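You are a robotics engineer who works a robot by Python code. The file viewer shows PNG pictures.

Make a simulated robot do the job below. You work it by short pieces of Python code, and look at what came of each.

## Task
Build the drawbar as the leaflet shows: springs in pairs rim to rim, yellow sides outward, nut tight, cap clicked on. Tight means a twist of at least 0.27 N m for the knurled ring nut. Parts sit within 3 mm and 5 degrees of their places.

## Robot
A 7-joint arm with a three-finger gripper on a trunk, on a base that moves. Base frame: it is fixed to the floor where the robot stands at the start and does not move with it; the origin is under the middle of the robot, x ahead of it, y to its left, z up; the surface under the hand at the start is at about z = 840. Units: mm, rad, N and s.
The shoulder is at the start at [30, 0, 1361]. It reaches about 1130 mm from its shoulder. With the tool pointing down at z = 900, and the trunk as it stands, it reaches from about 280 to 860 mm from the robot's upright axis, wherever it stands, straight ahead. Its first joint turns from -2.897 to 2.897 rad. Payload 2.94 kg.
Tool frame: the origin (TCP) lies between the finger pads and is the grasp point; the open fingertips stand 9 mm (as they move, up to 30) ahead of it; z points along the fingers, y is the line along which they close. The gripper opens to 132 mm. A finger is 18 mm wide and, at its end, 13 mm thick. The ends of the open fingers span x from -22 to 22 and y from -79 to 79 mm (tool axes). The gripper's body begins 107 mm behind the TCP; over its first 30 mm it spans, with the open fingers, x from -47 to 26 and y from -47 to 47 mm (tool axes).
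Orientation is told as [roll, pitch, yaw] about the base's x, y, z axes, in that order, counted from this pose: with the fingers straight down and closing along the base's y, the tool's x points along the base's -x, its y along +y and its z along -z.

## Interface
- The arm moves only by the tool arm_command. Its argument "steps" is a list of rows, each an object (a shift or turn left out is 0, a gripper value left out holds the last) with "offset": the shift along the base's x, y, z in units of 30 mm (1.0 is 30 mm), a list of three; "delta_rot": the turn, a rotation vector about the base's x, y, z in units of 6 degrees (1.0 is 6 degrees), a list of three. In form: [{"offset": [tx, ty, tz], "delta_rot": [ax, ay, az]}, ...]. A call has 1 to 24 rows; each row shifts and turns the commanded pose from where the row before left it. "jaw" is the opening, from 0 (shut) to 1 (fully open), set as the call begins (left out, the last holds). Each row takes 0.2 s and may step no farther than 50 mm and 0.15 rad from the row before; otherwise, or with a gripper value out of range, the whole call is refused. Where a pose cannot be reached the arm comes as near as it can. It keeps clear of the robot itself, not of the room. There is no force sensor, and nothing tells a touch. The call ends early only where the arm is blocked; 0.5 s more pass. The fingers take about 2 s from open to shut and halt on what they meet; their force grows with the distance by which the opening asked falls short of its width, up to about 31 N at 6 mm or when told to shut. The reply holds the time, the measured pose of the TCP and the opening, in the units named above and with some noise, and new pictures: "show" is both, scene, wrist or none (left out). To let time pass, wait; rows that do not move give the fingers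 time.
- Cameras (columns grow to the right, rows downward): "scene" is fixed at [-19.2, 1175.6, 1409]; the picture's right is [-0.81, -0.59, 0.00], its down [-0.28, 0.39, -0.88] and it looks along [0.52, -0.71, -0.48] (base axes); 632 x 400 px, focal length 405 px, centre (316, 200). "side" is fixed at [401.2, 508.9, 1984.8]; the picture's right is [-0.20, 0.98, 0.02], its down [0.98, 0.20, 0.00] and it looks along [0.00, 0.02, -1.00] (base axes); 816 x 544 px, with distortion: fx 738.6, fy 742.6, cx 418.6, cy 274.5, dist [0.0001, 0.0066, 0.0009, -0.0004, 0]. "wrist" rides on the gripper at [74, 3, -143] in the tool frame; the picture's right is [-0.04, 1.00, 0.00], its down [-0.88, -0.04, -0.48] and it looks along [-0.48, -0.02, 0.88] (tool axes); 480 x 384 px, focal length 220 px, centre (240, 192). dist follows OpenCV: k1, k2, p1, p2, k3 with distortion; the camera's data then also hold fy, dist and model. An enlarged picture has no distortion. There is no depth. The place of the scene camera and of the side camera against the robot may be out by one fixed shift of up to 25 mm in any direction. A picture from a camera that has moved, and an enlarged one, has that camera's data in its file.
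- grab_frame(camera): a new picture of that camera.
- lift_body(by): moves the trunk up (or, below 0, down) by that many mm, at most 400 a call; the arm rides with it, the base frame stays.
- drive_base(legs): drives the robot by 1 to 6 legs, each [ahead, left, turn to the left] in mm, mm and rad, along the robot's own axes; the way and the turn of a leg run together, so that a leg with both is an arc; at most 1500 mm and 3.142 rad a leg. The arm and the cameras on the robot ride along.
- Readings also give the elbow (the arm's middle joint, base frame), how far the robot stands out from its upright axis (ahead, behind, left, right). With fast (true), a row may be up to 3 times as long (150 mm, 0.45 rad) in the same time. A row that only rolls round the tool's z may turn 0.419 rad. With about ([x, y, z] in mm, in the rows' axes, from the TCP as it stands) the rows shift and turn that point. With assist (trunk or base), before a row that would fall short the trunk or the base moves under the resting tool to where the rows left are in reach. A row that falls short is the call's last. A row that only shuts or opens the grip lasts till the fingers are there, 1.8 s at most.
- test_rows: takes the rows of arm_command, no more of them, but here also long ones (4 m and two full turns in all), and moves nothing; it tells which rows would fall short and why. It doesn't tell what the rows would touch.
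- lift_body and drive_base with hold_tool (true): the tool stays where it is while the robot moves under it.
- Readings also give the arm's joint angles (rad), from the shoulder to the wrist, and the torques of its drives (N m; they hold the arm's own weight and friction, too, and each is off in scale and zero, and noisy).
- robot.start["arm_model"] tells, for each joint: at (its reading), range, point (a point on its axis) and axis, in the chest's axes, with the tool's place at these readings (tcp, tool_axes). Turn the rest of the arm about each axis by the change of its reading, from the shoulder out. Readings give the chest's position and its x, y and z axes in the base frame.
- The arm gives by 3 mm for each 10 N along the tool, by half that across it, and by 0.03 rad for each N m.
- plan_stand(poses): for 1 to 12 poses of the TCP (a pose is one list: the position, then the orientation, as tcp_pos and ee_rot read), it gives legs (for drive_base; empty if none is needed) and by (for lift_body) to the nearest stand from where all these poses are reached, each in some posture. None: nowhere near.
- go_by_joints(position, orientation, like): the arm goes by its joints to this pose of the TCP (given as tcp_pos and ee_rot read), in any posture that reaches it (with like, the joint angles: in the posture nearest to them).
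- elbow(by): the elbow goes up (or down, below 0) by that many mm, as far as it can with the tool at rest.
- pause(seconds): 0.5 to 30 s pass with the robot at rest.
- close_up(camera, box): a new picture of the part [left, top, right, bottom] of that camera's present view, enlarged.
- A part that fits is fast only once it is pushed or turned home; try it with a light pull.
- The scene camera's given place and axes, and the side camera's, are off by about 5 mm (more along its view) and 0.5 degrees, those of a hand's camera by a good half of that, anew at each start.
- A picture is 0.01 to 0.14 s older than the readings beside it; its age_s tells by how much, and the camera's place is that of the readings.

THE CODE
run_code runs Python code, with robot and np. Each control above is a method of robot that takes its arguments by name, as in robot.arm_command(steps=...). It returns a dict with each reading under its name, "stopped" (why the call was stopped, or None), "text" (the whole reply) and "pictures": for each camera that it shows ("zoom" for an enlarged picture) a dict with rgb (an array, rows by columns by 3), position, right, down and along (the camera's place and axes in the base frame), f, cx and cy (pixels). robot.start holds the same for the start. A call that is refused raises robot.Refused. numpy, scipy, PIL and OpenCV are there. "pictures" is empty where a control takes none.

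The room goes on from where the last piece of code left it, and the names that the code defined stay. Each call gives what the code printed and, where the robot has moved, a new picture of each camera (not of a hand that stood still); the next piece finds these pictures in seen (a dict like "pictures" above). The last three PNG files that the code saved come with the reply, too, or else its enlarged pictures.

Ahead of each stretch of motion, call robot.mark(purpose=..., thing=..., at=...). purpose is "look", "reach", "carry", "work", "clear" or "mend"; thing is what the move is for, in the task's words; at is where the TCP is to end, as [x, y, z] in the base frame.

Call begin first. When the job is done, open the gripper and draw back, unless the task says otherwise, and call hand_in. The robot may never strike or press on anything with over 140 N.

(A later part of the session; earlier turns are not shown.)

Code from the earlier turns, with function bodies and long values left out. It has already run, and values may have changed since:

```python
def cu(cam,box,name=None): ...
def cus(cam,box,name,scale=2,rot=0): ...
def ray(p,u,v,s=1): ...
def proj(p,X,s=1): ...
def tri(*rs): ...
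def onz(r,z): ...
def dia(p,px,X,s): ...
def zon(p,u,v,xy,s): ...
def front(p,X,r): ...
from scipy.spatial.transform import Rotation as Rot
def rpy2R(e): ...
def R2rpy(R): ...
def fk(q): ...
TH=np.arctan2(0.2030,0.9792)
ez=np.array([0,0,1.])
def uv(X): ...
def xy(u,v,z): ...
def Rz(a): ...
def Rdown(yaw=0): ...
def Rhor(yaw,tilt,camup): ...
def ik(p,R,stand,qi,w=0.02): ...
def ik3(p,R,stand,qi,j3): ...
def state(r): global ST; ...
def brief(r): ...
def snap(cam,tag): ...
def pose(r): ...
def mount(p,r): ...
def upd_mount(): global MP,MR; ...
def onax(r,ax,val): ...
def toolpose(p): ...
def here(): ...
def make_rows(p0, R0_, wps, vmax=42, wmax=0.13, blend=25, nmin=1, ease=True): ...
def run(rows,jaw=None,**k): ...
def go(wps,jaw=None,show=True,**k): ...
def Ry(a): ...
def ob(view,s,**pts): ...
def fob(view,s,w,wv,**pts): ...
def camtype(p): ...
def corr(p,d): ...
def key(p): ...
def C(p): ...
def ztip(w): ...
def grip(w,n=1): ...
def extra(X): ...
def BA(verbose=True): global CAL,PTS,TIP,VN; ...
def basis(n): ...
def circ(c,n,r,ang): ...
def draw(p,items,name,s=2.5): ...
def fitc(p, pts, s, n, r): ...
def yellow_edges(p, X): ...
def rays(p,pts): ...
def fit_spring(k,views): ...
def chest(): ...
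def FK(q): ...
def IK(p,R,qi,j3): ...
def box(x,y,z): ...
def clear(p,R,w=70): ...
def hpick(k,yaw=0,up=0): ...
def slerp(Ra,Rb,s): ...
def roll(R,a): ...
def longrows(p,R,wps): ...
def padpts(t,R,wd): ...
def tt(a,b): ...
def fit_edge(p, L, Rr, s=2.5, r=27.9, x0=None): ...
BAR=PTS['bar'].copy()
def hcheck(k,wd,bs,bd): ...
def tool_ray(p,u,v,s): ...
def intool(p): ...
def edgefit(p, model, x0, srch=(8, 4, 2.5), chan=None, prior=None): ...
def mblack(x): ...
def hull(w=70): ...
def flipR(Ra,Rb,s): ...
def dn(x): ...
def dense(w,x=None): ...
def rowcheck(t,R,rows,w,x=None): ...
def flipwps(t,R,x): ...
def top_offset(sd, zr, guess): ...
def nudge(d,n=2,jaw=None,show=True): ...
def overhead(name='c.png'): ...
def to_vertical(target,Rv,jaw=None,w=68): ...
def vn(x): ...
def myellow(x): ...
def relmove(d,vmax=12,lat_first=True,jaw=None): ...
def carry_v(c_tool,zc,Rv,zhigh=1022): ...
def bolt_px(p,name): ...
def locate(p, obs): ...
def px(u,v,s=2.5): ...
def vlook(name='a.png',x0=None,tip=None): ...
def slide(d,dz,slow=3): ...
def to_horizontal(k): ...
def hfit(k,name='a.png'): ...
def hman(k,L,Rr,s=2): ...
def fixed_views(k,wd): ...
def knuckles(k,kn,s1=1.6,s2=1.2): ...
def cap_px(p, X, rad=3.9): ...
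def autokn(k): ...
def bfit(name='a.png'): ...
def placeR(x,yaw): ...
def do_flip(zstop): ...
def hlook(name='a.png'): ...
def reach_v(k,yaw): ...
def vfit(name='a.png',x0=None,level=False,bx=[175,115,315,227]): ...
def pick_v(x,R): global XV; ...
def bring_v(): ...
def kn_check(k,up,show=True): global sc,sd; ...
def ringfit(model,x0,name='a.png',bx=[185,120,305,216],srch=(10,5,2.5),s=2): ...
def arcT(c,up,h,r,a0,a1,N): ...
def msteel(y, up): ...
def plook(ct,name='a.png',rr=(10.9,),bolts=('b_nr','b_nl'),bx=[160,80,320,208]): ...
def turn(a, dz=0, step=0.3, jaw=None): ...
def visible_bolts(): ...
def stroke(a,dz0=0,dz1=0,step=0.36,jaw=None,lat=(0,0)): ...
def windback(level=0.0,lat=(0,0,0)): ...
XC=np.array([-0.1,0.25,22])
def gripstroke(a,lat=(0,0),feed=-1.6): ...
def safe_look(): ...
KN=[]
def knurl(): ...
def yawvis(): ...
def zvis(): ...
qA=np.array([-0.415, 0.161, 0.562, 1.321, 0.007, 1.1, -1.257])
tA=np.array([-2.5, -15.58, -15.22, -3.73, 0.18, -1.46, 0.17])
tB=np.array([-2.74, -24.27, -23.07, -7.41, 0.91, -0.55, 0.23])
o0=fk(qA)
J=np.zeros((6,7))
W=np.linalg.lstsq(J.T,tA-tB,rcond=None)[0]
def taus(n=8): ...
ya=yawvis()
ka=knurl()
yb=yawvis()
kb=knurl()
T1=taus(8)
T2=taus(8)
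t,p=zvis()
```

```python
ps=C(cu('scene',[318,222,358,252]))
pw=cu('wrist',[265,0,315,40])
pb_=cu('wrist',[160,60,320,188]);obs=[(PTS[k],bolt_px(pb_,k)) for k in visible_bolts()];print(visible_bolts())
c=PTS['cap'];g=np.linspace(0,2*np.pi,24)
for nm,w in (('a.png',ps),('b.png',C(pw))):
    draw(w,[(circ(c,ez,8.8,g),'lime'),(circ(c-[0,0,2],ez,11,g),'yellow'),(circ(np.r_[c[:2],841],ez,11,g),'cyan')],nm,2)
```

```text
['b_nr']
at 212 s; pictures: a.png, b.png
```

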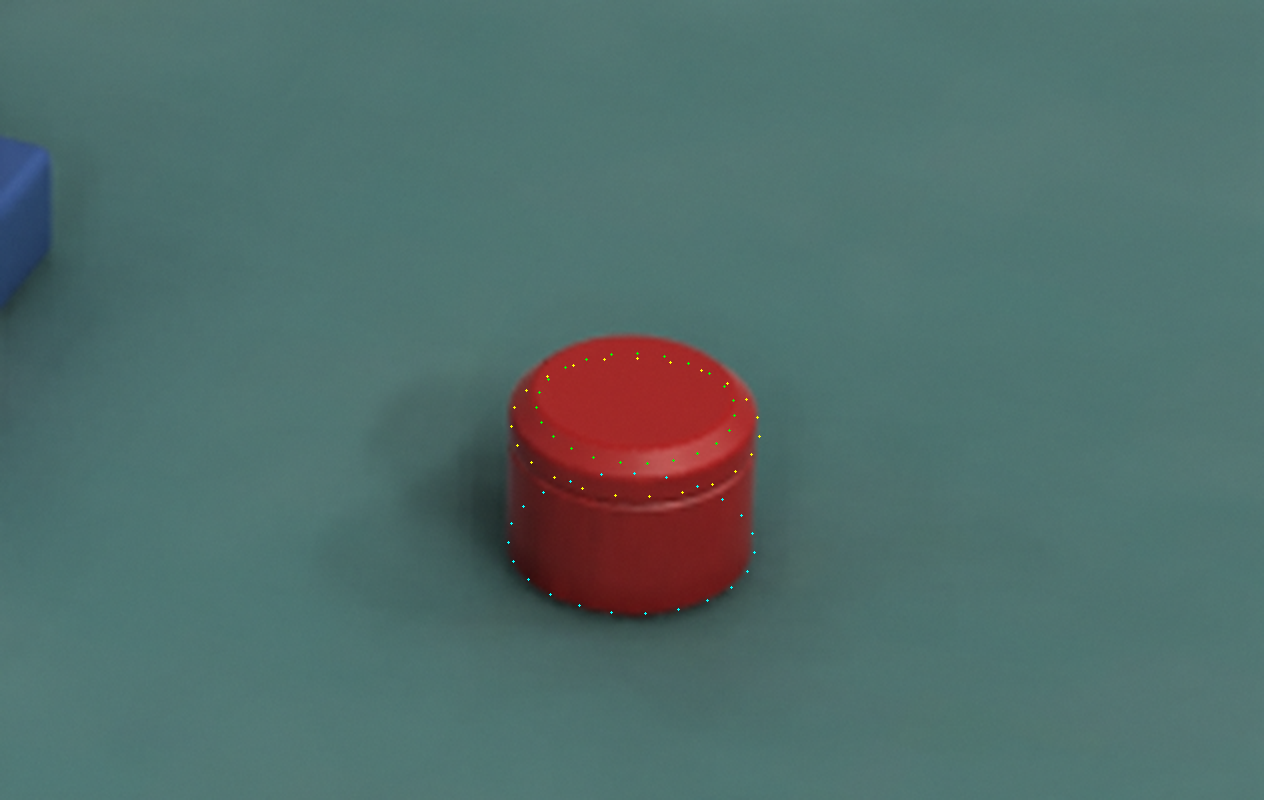

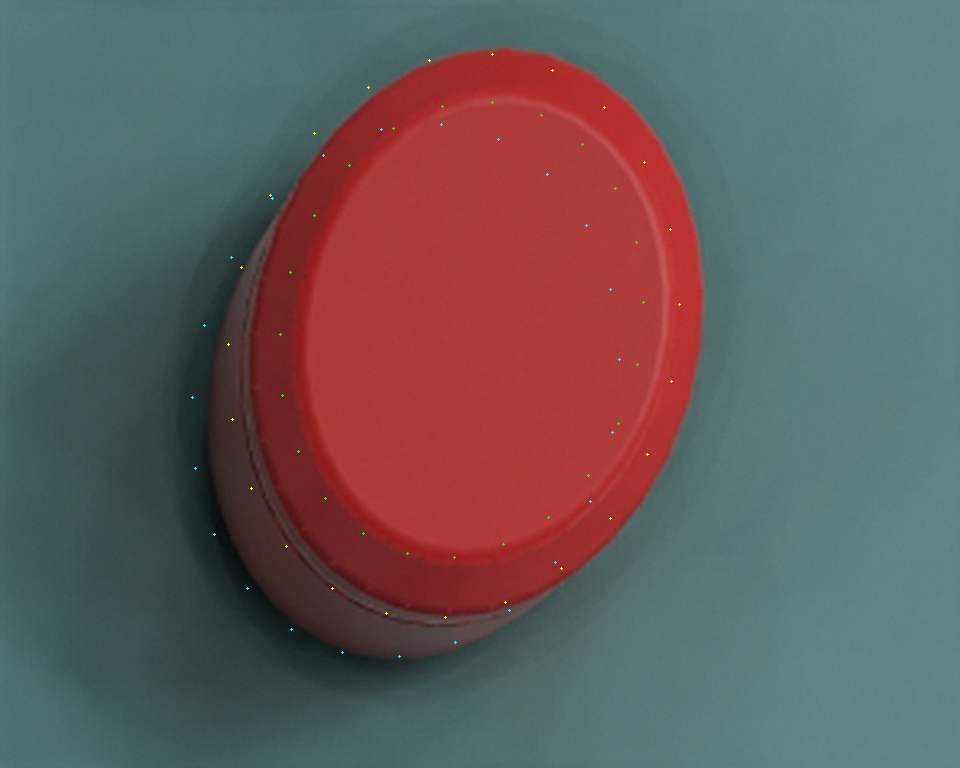

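```python
print(XC)
CAP=np.array([404.3,485.2,857.0]);Rv=Ry(TH)
t,R=here();pe=np.r_[CAP[:2],875.0]-Rv@np.r_[XC[:2],0]
dv=pe-t;dv[2]=0;L=np.linalg.norm(dv);dv/=L
wps=[(t+[0,0,36],slerp(R,Rv,0.1)),(np.r_[(t+dv*55)[:2],1012],slerp(R,Rv,0.4)),(np.r_[(pe-dv*8)[:2],950],slerp(R,Rv,0.85)),(np.r_[pe[:2],905],Rv),(pe,Rv)]
rows=make_rows(t,R,wps,vmax=36,blend=16);o=rowcheck(t,R,rows,47)
# clearance to the stack
D=dense(47,None);tt,RR=t.copy(),R.copy();cl=[]
for r in rows:
    for k in range(3):
        tt=tt+np.array(r['offset'])*10;RR=Rot.from_rotvec(np.array(r['delta_rot'])*np.radians(2)).as_matrix()@RR;P=tt+D@RR.T;rad=np.linalg.norm(P[:,:2]-BAR[:2],axis=1)
        cl.append(min(np.hypot(np.maximum(rad-a,0),np.maximum(P[:,2]-b,0)).min() for a,b in ((19.5,955),(22,942),(30,932),(75,856))))
print(np.round(cl[::2],1))
tr=robot.test_rows(steps=rows);print(tr['text'][:300])
```

```text
[-0.1   0.25 22.  ]
rows 9 min table 6.0 min bar 10.8 at 1 max rot 0.12322270205044666
[ 3.6  9.  20.9 27.1 33.3 35.2 41.7 48.2 58.3 50.4 33.4 25.2 24.2 24.2]
every row is in reach
at 212 s; pictures: scene, wrist, side
```

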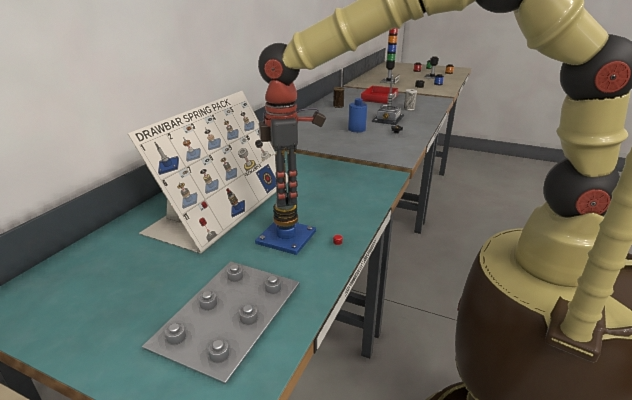

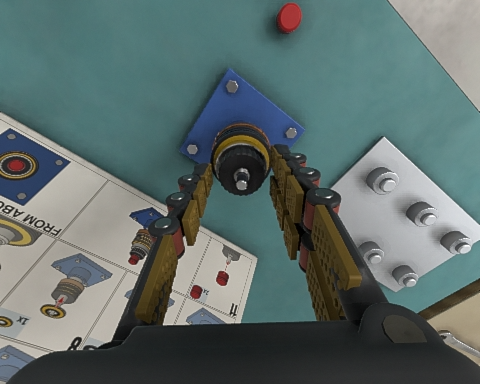

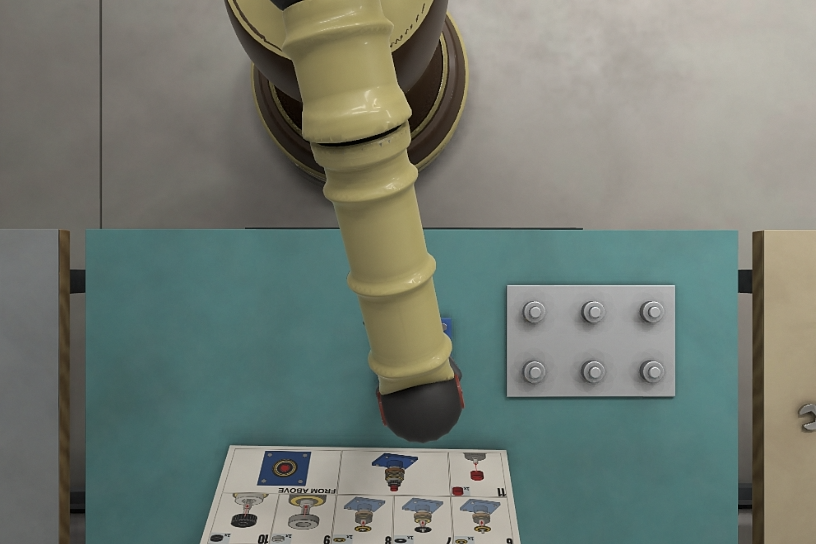

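```python
robot.mark(purpose='reach',thing='cap',at=[404.3,485.2,874.0])
wps[-1]=(np.r_[pe[:2],888.0],Rv);wps[-2]=(np.r_[pe[:2],915],Rv)
go(wps,vmax=36,blend=16)
def mcap(y,up):  # y: centre of the top face
    return [arcT(y,up,0,8.8,0,350,30),arcT(y,up,-2,11,125,235,14),arcT(y,up,-15.8,10.9,-50,50,14)]
t,R=here()
x,t,R,p=ringfit(mcap,R.T@(CAP-t),bx=[200,130,280,194],srch=(14,6,3))
```

```text
t 214.5 tcp [404.2, 484.1, 886.8] uv [494.05 391.97 886.8 ] rot [-0.005, -0.005, 0.211] w 47.3 stopped None
  q [-0.414, -0.099, 0.737, 1.696, -0.009, 0.799, 0.215] tau [-2.39, -17.99, -21.01, -5.72, 0.16, -0.4, 0.14]
  err [ 0.31  0.82 -1.21] [-0.3  -0.33  0.41]
in tool [-0.05  0.53 29.43] 0.19 55 world [404.68 486.14 857.36]
at 215 s; pictures: scene, wrist, side, a.png
```

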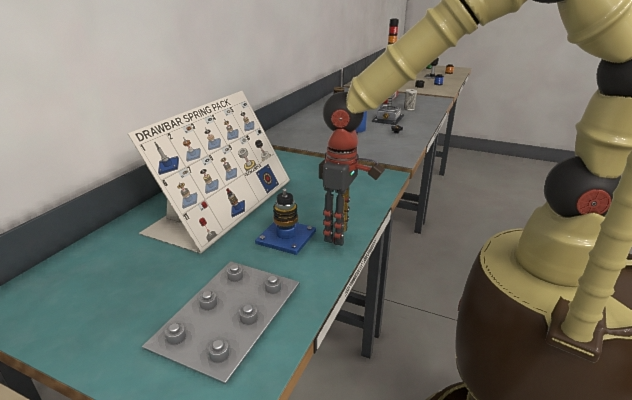

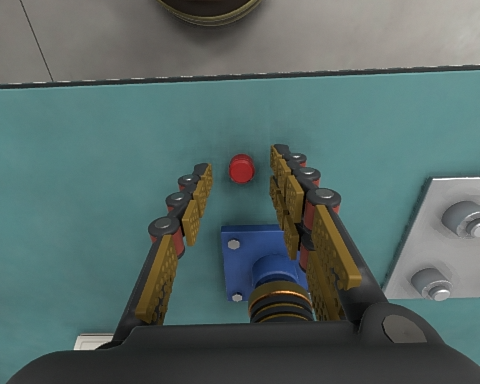

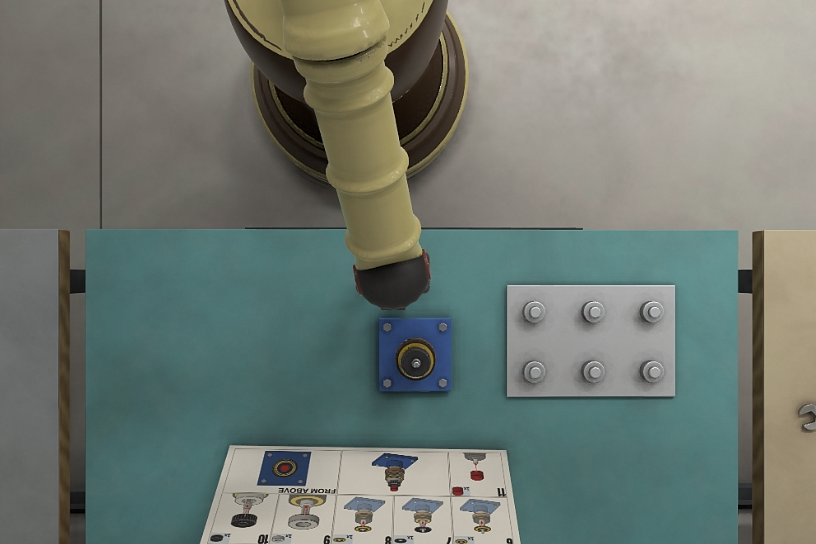

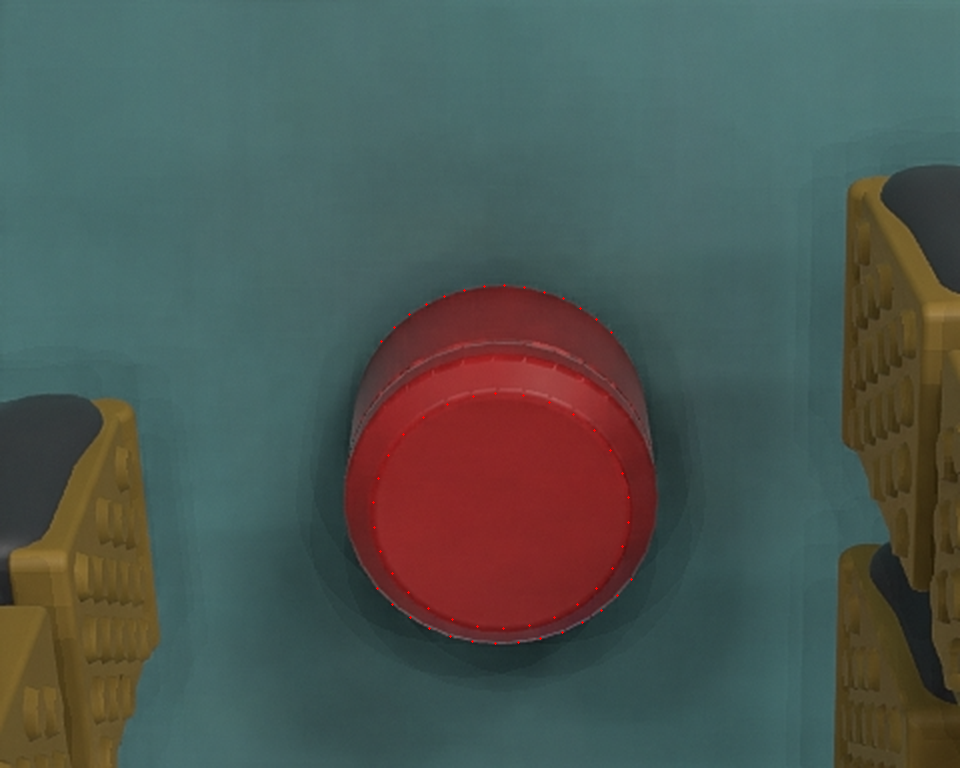

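```python
relmove(R@(x[:3]-[0,0.25,16.6]),vmax=12,jaw=32)
x,t,R,p=ringfit(mcap,[0,0.25,16.6],name=None,bx=[200,140,280,204],srch=(20,8,3))
assert np.abs(x-[0,0.25,16.6]).max()<2.5
grip(0)
x,t,R,p=ringfit(mcap,x,bx=[200,140,280,204],srch=(14,6,3))
def mcap5(y,up):
    u=np.array([y[3],y[4],-1.0]);u/=np.linalg.norm(u);return mcap(y[:3],u)
x5,t,R,p=ringfit(mcap5,np.r_[x,0,0],name='b.png',bx=[200,140,280,204],srch=(6,3));print(x5[3:]*1000,R.T@ez*1000)
cus('scene',[315,215,365,255],'c.png',1.5)
```

```text
t 215.6 tcp [403.4, 483.2, 874.3] uv [493.09 391.25 874.3 ] rot [-0.005, 0.0, 0.207] w 32.2 stopped None
  q [-0.412, -0.086, 0.749, 1.695, -0.005, 0.777, 0.213] tau [-1.06, -18.95, -21.04, -5.49, 0.16, -0.19, 0.03]
in tool [ 0.41  0.75 16.64] 0.22 56 world [404.77 484.89 857.73]
t 216.5 tcp [403.6, 483.5, 874.7] uv [493.35 391.5  874.7 ] rot [-0.005, 0.0, 0.207] w 21.1 stopped None
  q [-0.412, -0.084, 0.749, 1.695, -0.005, 0.778, 0.215] tau [-1.93, -18.52, -21.43, -6.15, 0.04, -0.2, 0.18]
in tool [ 0.65  0.33 16.86] 0.31 58 world [404.76 484.77 857.72]
in tool [ 0.77  0.3  16.75  0.01 -0.01] 0.13 58 world [404.65 484.73 857.83]
[ 7.13 -6.76] [   -0.52    -3.1  -1000.  ]
at 217 s; pictures: scene, wrist, side, a.png, b.png, c.png
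```

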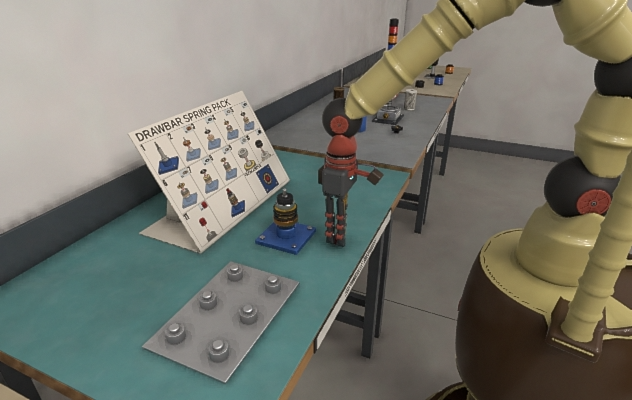

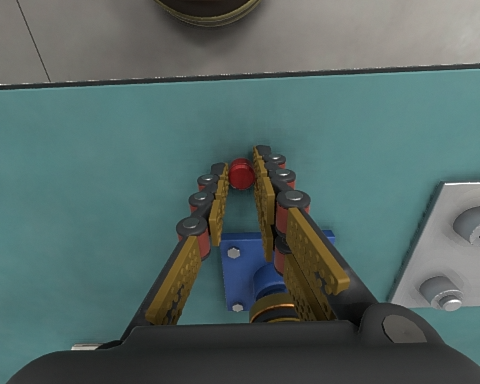

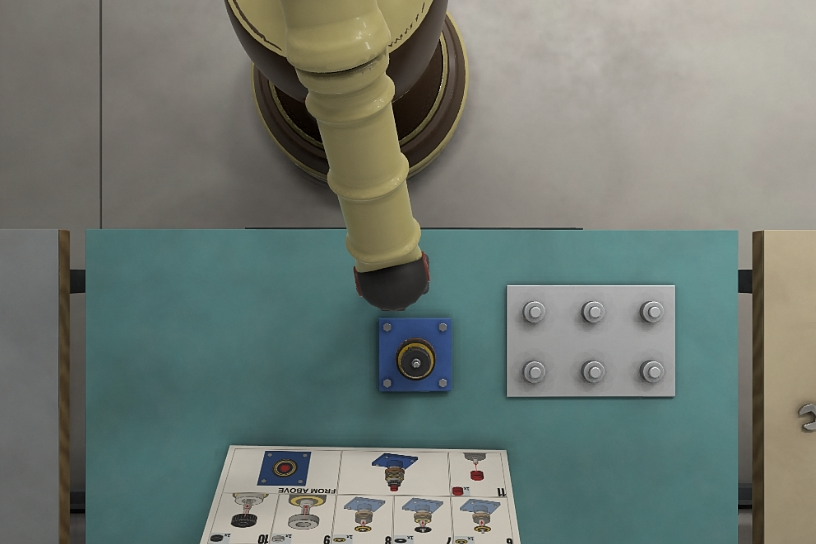

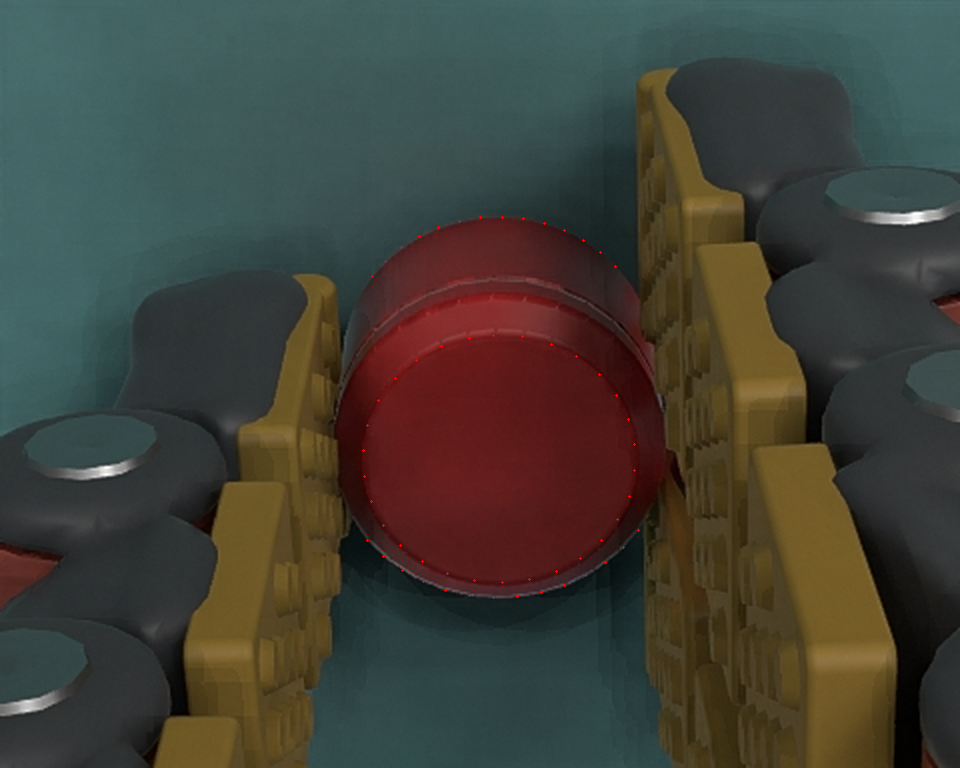

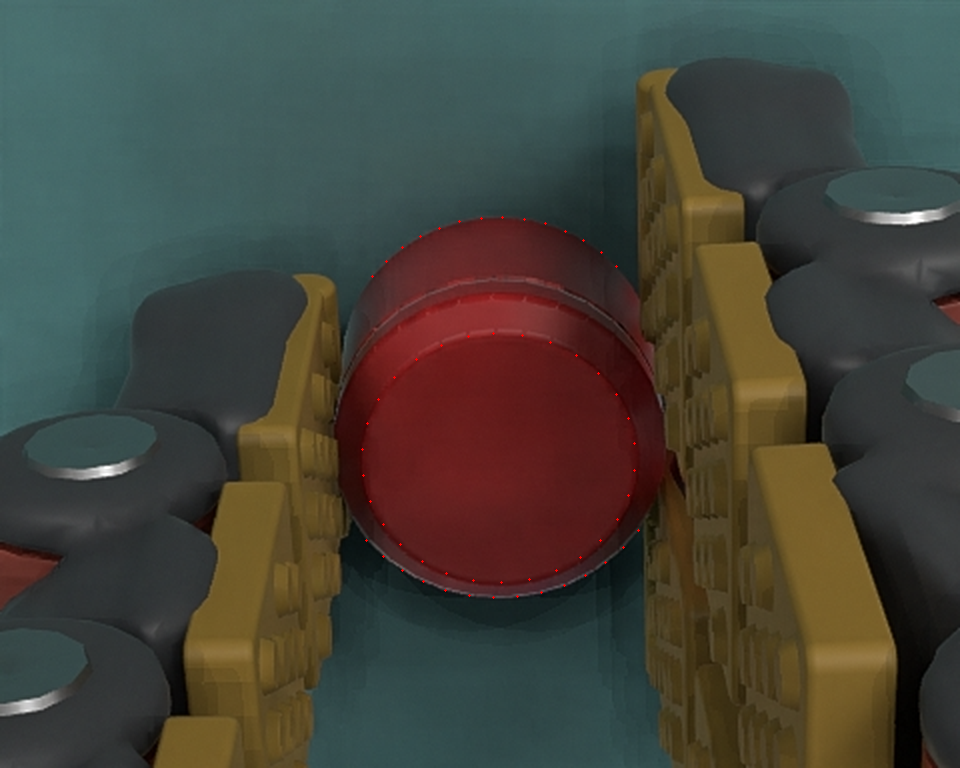

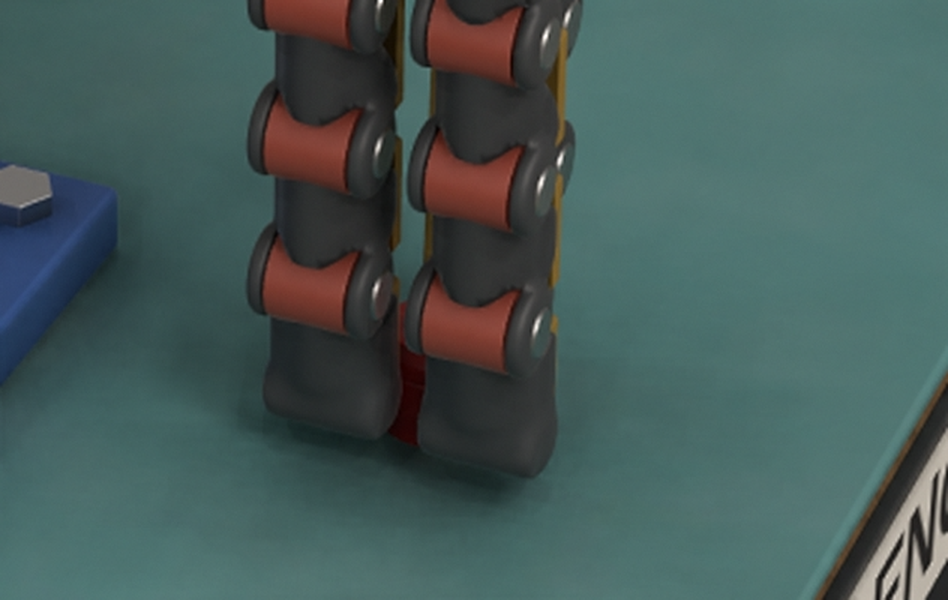

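```python
XK=np.array([0.68,0.38,32.6]);XKT=x.copy()
robot.mark(purpose='carry',thing='cap',at=[517.9,539.8,1004.0])
t,R=here();pe=np.r_[BAR[:2],979.0]-Rv@XK
dv=pe-t;dv[2]=0;L=np.linalg.norm(dv);dv/=L
wps=[(t+[0,0,35],R),(np.r_[(t+dv*20)[:2],970],slerp(R,Rv,0.4)),(np.r_[(pe-dv*55)[:2],1026],Rv),(np.r_[pe[:2],1027],Rv),(pe,Rv)]
rows=make_rows(t,R,wps,vmax=34,blend=14);o=rowcheck(t,R,rows,21)
D=np.r_[dense(21,None),circ(XK,ez,11,np.linspace(0,6.3,20))];tt,RR=t.copy(),R.copy();cl=[]
for r in rows:
    for k in range(3):
        tt=tt+np.array(r['offset'])*10;RR=Rot.from_rotvec(np.array(r['delta_rot'])*np.radians(2)).as_matrix()@RR;P=tt+D@RR.T;rad=np.linalg.norm(P[:,:2]-BAR[:2],axis=1)
        cl.append(min(np.hypot(np.maximum(rad-a,0),np.maximum(P[:,2]-b,0)).min() for a,b in ((4,971.6),(19.5,955),(22,942),(30,932),(75,856))))
print(np.round(cl,1));assert min(cl)>7
go(wps,vmax=34,blend=14)
x,t,R,p=ringfit(mcap,XKT,name=None,bx=[200,140,280,204],srch=(6,3))
d,c,p=plook(XK,'a.png',rr=(11,))
w=C(cu('scene',[260,170,310,210]));draw(w,[(circ(c,ez,11,g),'lime'),(circ(BAR,ez,3,g),'cyan')],'b.png',1.6)
```

```text
rows 9 min table 11.0 min bar 11.0 at 8 max rot 0.0012760752153799621
[22.9 22.9 23.6 27.  33.7 42.  50.4 57.  53.7 48.7 45.1 43.8 42.8 38.2 35.8 34.7 33.2 31.4 26.6 25.4 22.6 20.5 18.5 17.7 15.  12.4 10.2]
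t 218.7 tcp [517.2, 538.5, 1012.5] uv [ 615.74  422.3  1012.5 ] rot [-0.001, -0.004, 0.199] w 21.1 stopped None
  q [-0.417, 0.14, 0.508, 1.33, -0.002, 1.155, 0.227] tau [-2.38, -24.38, -22.91, -7.29, -0.01, -0.22, 0.12]
  err [-0.51 -1.76  1.49] [-0.07 -0.13 -0.27]
in tool [ 0.33  0.33 17.85] 0.37 51 world [517.18 538.29 995.23]
part [516.78 538.92 981.59] need [0.51 1.13] tip px(2x) [495.23 519.95] res [-0.24 -0.26  0.28  0.3 ] up in tool [   -2.13    -1.26 -1000.  ]
at 219 s; pictures: scene, wrist, side, a.png, b.png
```

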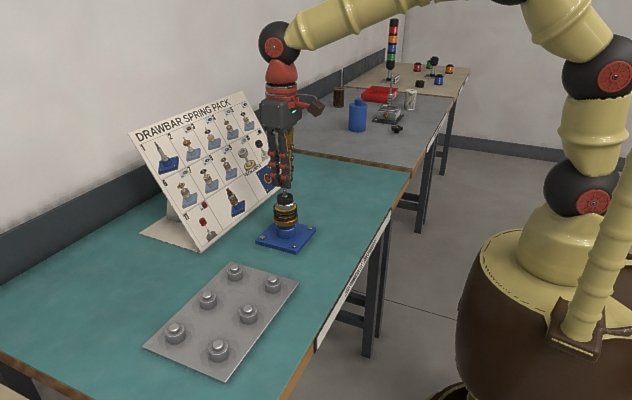

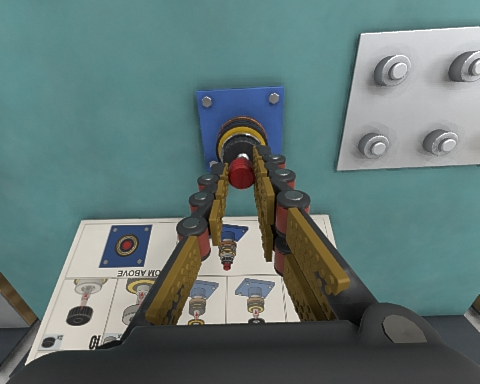

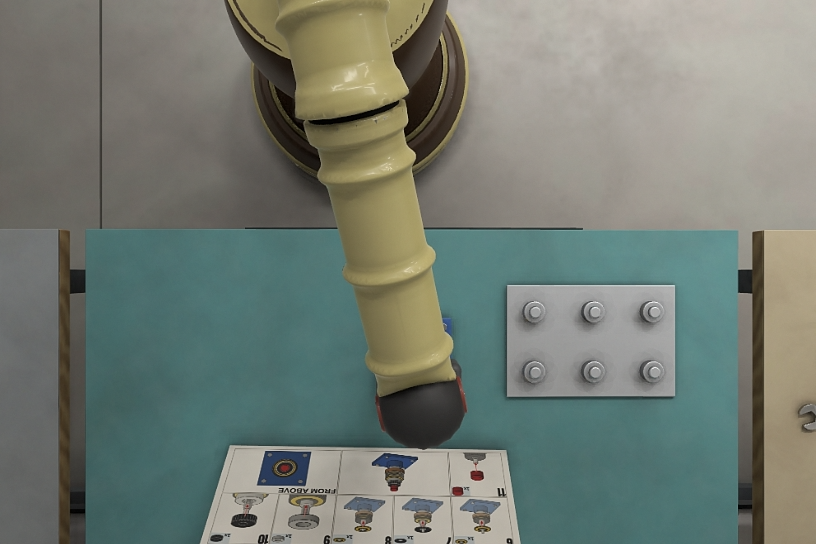

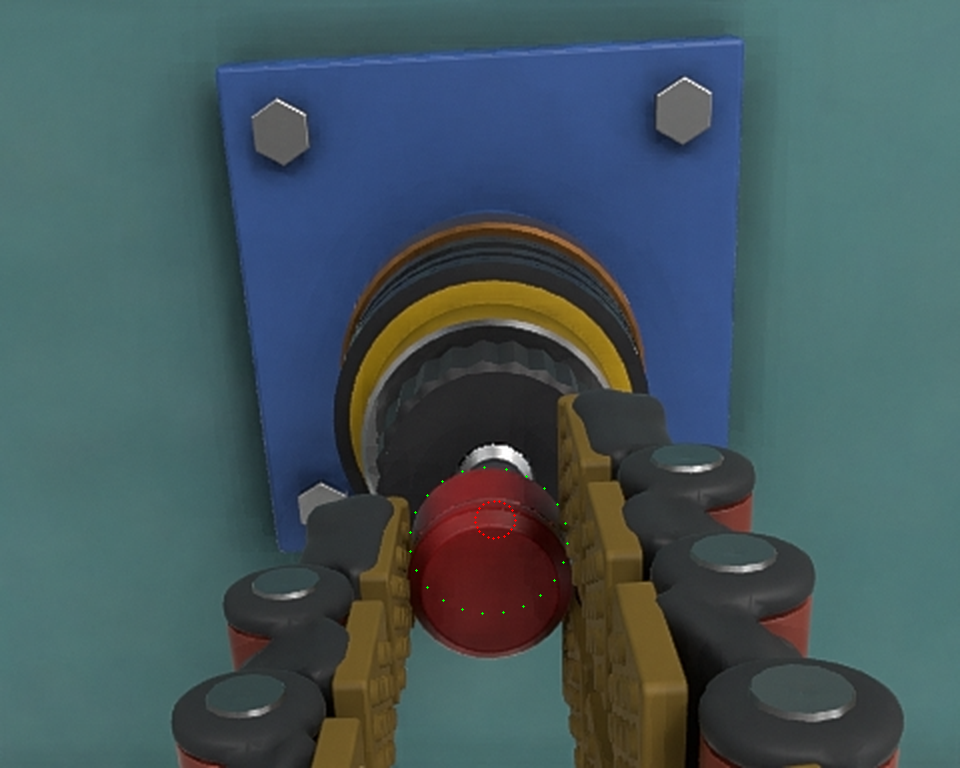

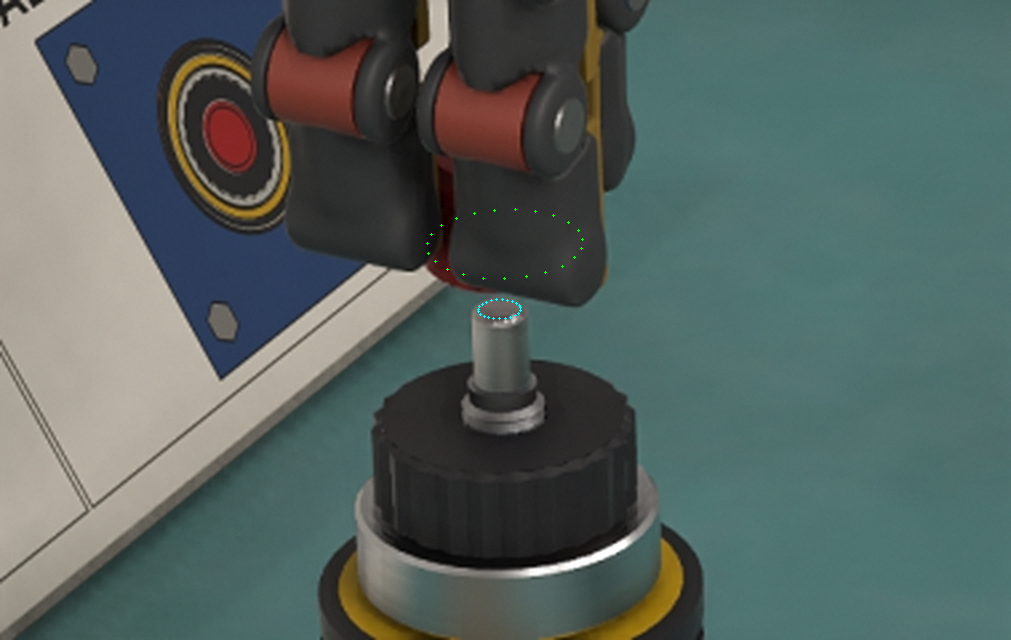

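```python
xs=[ringfit(mcap,XKT,name=None,bx=[200,140,280,204],srch=(8,4,2.5))[0] for _ in range(3)]
ds=[plook(XK,None)[0] for _ in range(3)];d=np.mean(ds,0);print(d)
relmove([d[0],d[1],-6.5],vmax=6)
ds=[plook(XK,'a.png',rr=(11,)) for _ in range(3)];d=np.mean([a[0] for a in ds],0);c=np.mean([a[1] for a in ds],0);print(d,c)
w=C(cu('scene',[260,170,310,210]));draw(w,[(circ(c,ez,11,g),'lime'),(circ(BAR,ez,3,g),'cyan')],'b.png',1.6)
```

```text
in tool [ 0.28  0.34 17.94] 0.29 48 world [517.22 538.31 995.14]
in tool [ 0.3   0.33 17.91] 0.3 48 world [517.2  538.3  995.18]
in tool [ 0.28  0.35 17.96] 0.29 48 world [517.22 538.32 995.12]
part [516.75 538.94 981.71] need [0.54 1.12] tip px(2x) [495.11 519.81] res [-0.28 -0.36  0.32  0.4 ] up in tool [   -2.12    -1.22 -1000.  ]
part [516.76 538.93 981.67] need [0.53 1.12] tip px(2x) [495.14 519.85] res [-0.27 -0.35  0.31  0.38] up in tool [   -2.12    -1.23 -1000.  ]
part [516.76 538.94 981.63] need [0.53 1.12] tip px(2x) [495.13 519.94] res [-0.26 -0.31  0.3   0.34] up in tool [   -2.12    -1.24 -1000.  ]
[0.53 1.12 0.  ]
t 219.6 tcp [517.1, 541.0, 1006.5] uv [ 616.15  424.77 1006.5 ] rot [-0.003, -0.002, 0.199] w 21.1 stopped None
  q [-0.421, 0.147, 0.513, 1.33, -0.003, 1.145, 0.229] tau [-0.94, -24.45, -22.31, -7.04, 0.2, -0.38, 0.18]
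part [516.82 541.11 974.12] need [ 0.46 -1.05] tip px(2x) [480.63 537.46] res [-0.4  -0.17  0.34  0.17] up in tool [  -2.8    -1.69 -999.99]
part [516.81 541.13 974.36] need [ 0.48 -1.08] tip px(2x) [480.43 536.89] res [-0.46 -0.24  0.4   0.25] up in tool [  -2.81   -1.65 -999.99]
part [516.79 541.13 974.36] need [ 0.5  -1.08] tip px(2x) [480.39 537.02] res [-0.45 -0.2   0.4   0.21] up in tool [  -2.8    -1.66 -999.99]
[ 0.48 -1.07  0.  ] [516.81 541.12 974.28]
at 220 s; pictures: scene, wrist, side, a.png, b.png
```

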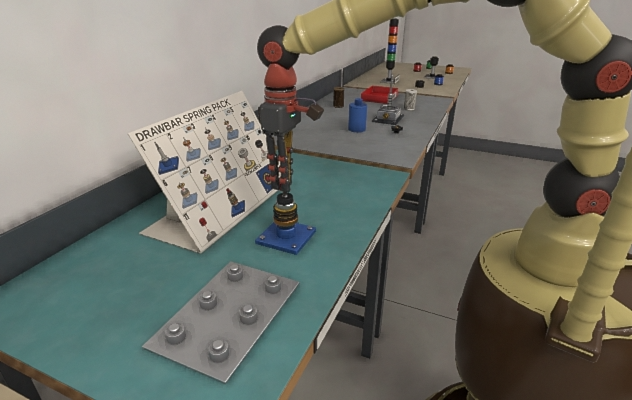

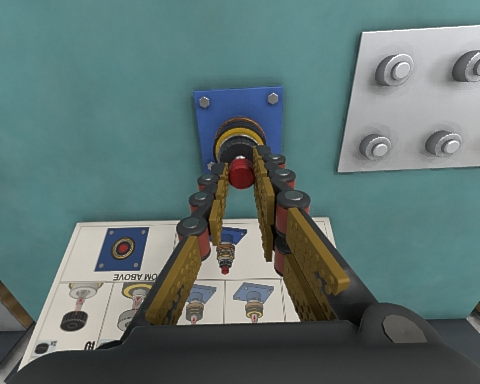

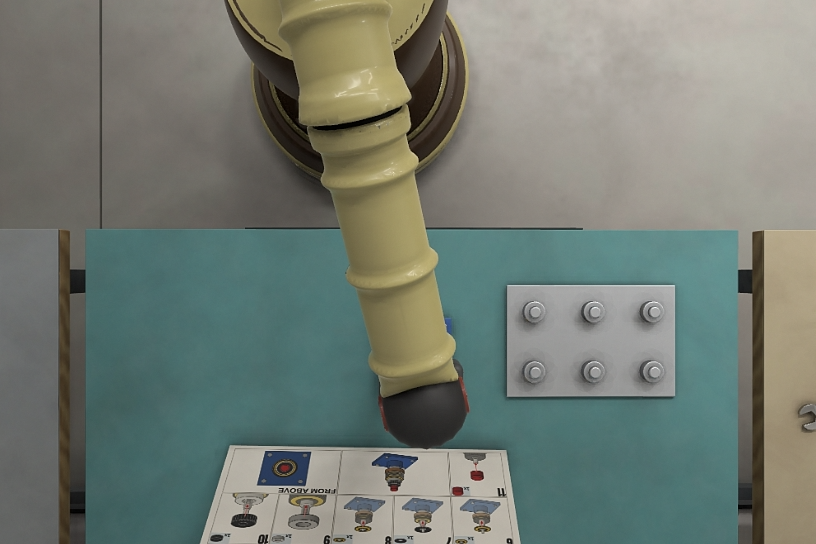

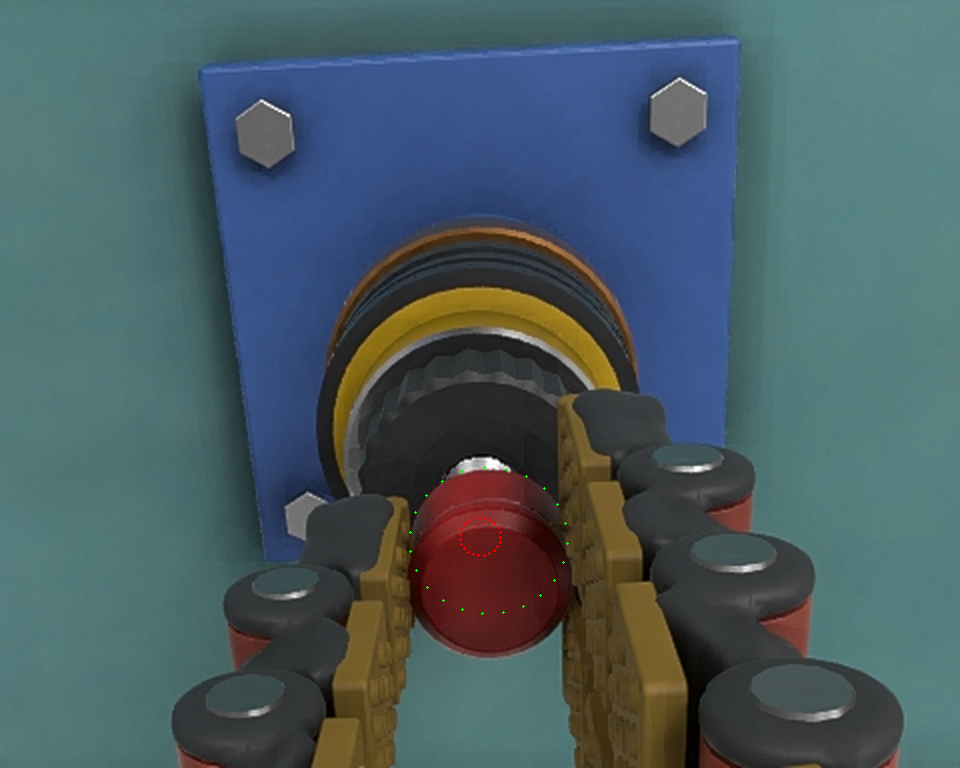

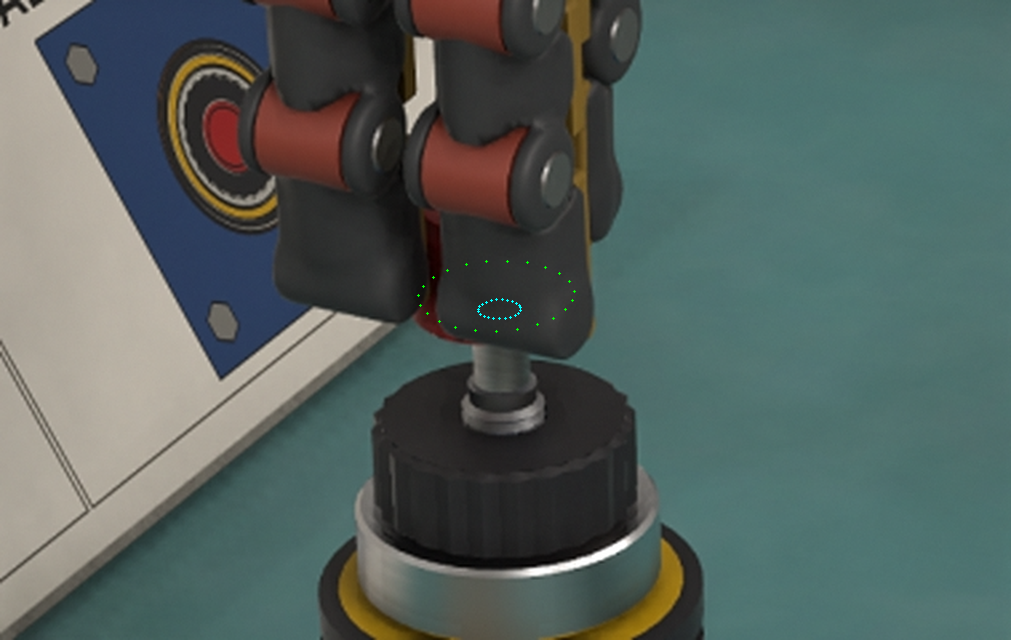

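```python
robot.mark(purpose='work',thing='cap',at=[517.9,540.0,993.0])
r=run([{'offset':[0.45/30,-0.9/30,-0.5/30]},{'offset':[0,0,-2/30]},{'offset':[0,0,-3/30]}]);brief(r)
x=ringfit(mcap,XKT,name=None,bx=[200,140,280,204],srch=(8,4,2.5))[0]
d,c,p=plook(XK,'a.png',rr=(11,))
w=C(cu('scene',[260,170,310,210]));draw(w,[(circ(c,ez,11,g),'lime'),(circ(BAR,ez,3,g),'cyan')],'b.png',1.6)
```

```text
t 220.7 tcp [517.7, 539.4, 1004.0] uv [ 616.42  423.08 1004.  ] rot [-0.001, 0.0, 0.197] w 21.1 stopped None
  q [-0.417, 0.157, 0.511, 1.323, 0.0, 1.147, 0.225] tau [-0.66, -19.4, -18.91, -5.69, -0.36, -1.42, 0.03]
in tool [ 0.33  0.33 17.85] 0.27 46 world [517.68 541.22 986.71]
part [517.32 540.15 973.19] need [-0.03 -0.09] tip px(2x) [487.97 537.77] res [-0.3   0.01  0.24  0.02] up in tool [    2.29    -0.99 -1000.  ]
at 221 s; pictures: scene, wrist, side, a.png, b.png
```

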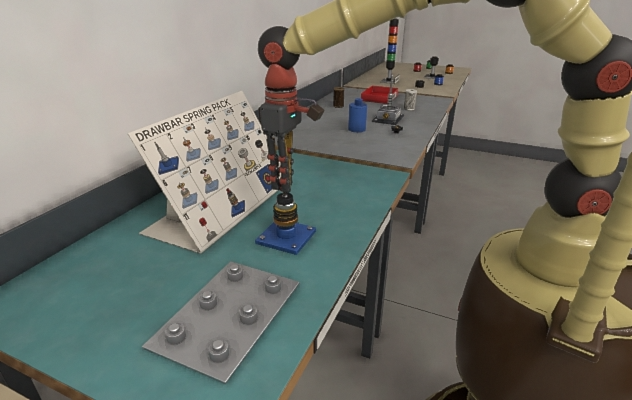

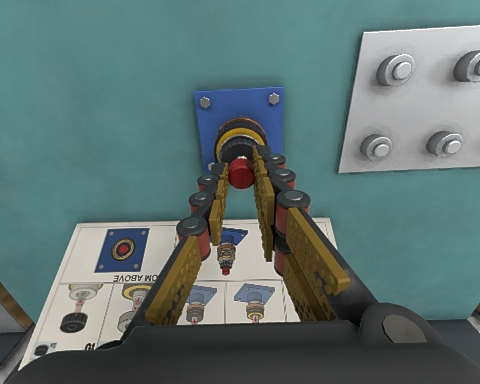

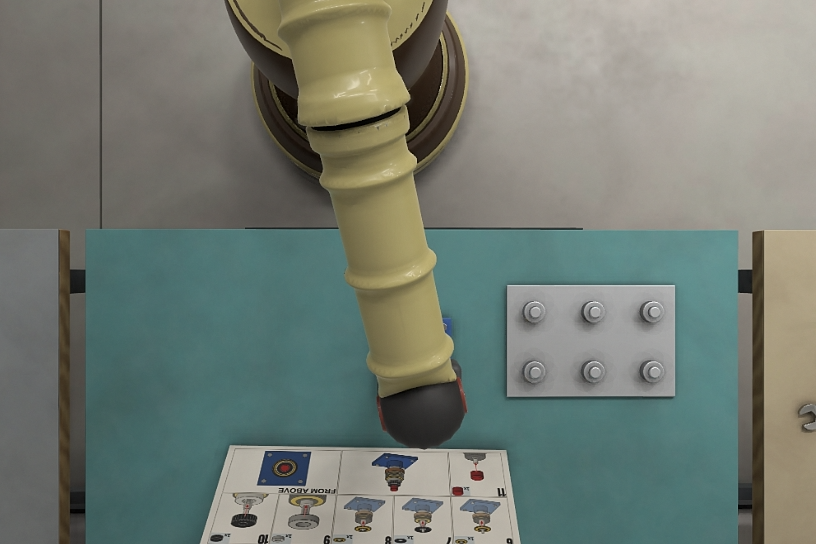

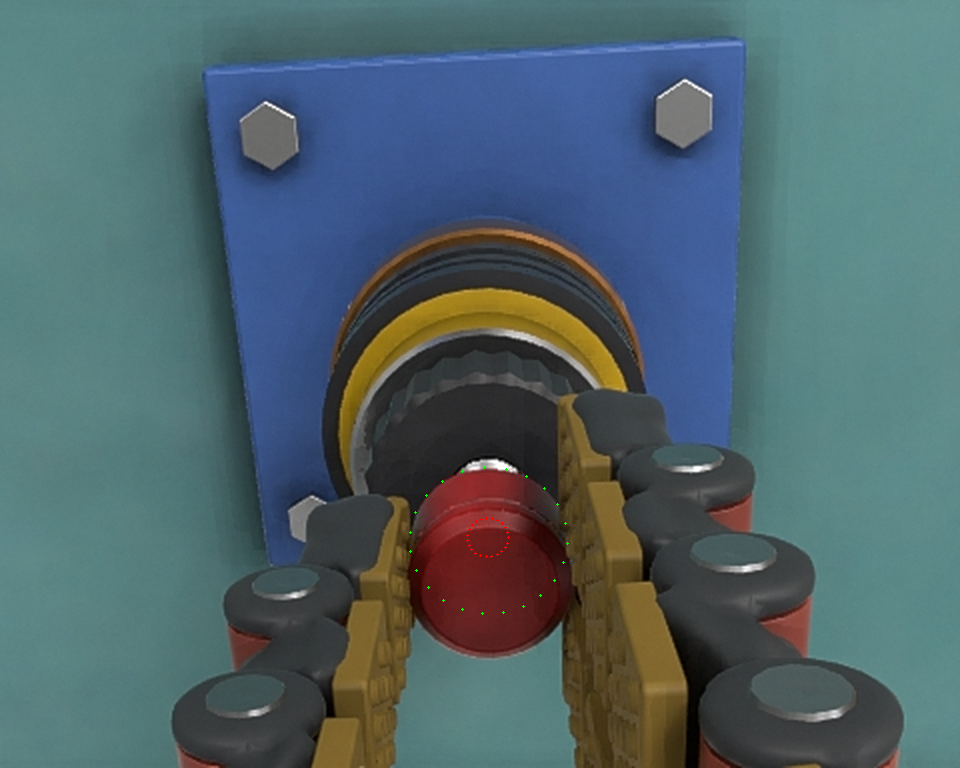

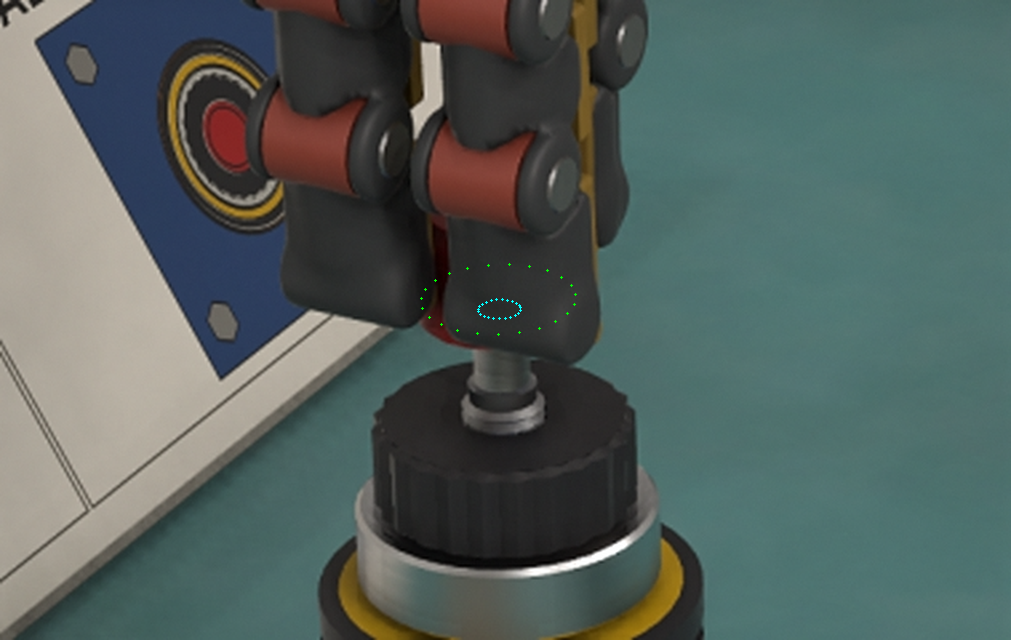

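```python
def avg(cam,box,n=4):
    ps=[cu(cam,box) for _ in range(n)];p=dict(ps[-1]);p['rgb']=np.mean([q['rgb'].astype(float) for q in ps],0).round().astype(np.uint8);return p
p=avg('scene',[274,183,298,202]);w=C(p)
q=dict(w);q['rgb']=np.clip(255*(p['rgb']/255.)**0.6,0,255).astype(np.uint8)
draw(q,[(circ(BAR-[0,0,8],ez,4.1,g),'cyan'),(circ(BAR,ez,11,np.linspace(0,6.28,48)),'lime')],'a.png',1.8)
print(p['rgb'].shape,np.linalg.norm(proj(w,BAR+np.array(w['right']))-proj(w,BAR)),proj(w,BAR,1.8))
p2=avg('wrist',[216,140,266,180]);wt=intool(p2)
q=dict(wt);q['rgb']=np.clip(255*(p2['rgb']/255.)**0.6,0,255).astype(np.uint8)
draw(q,[],'b.png',2)
print(np.linalg.norm(proj(wt,np.array([0,1,34.]))-proj(wt,np.array([0,0,34.]))))
# earlier view of pin with the nut
draw(KN[-1],[],'c.png',2)
```

```text
(400, 632, 3) 7.040713515889088 [529.51 268.92]
11.374550383711723
at 221 s; pictures: a.png, b.png, c.png
```

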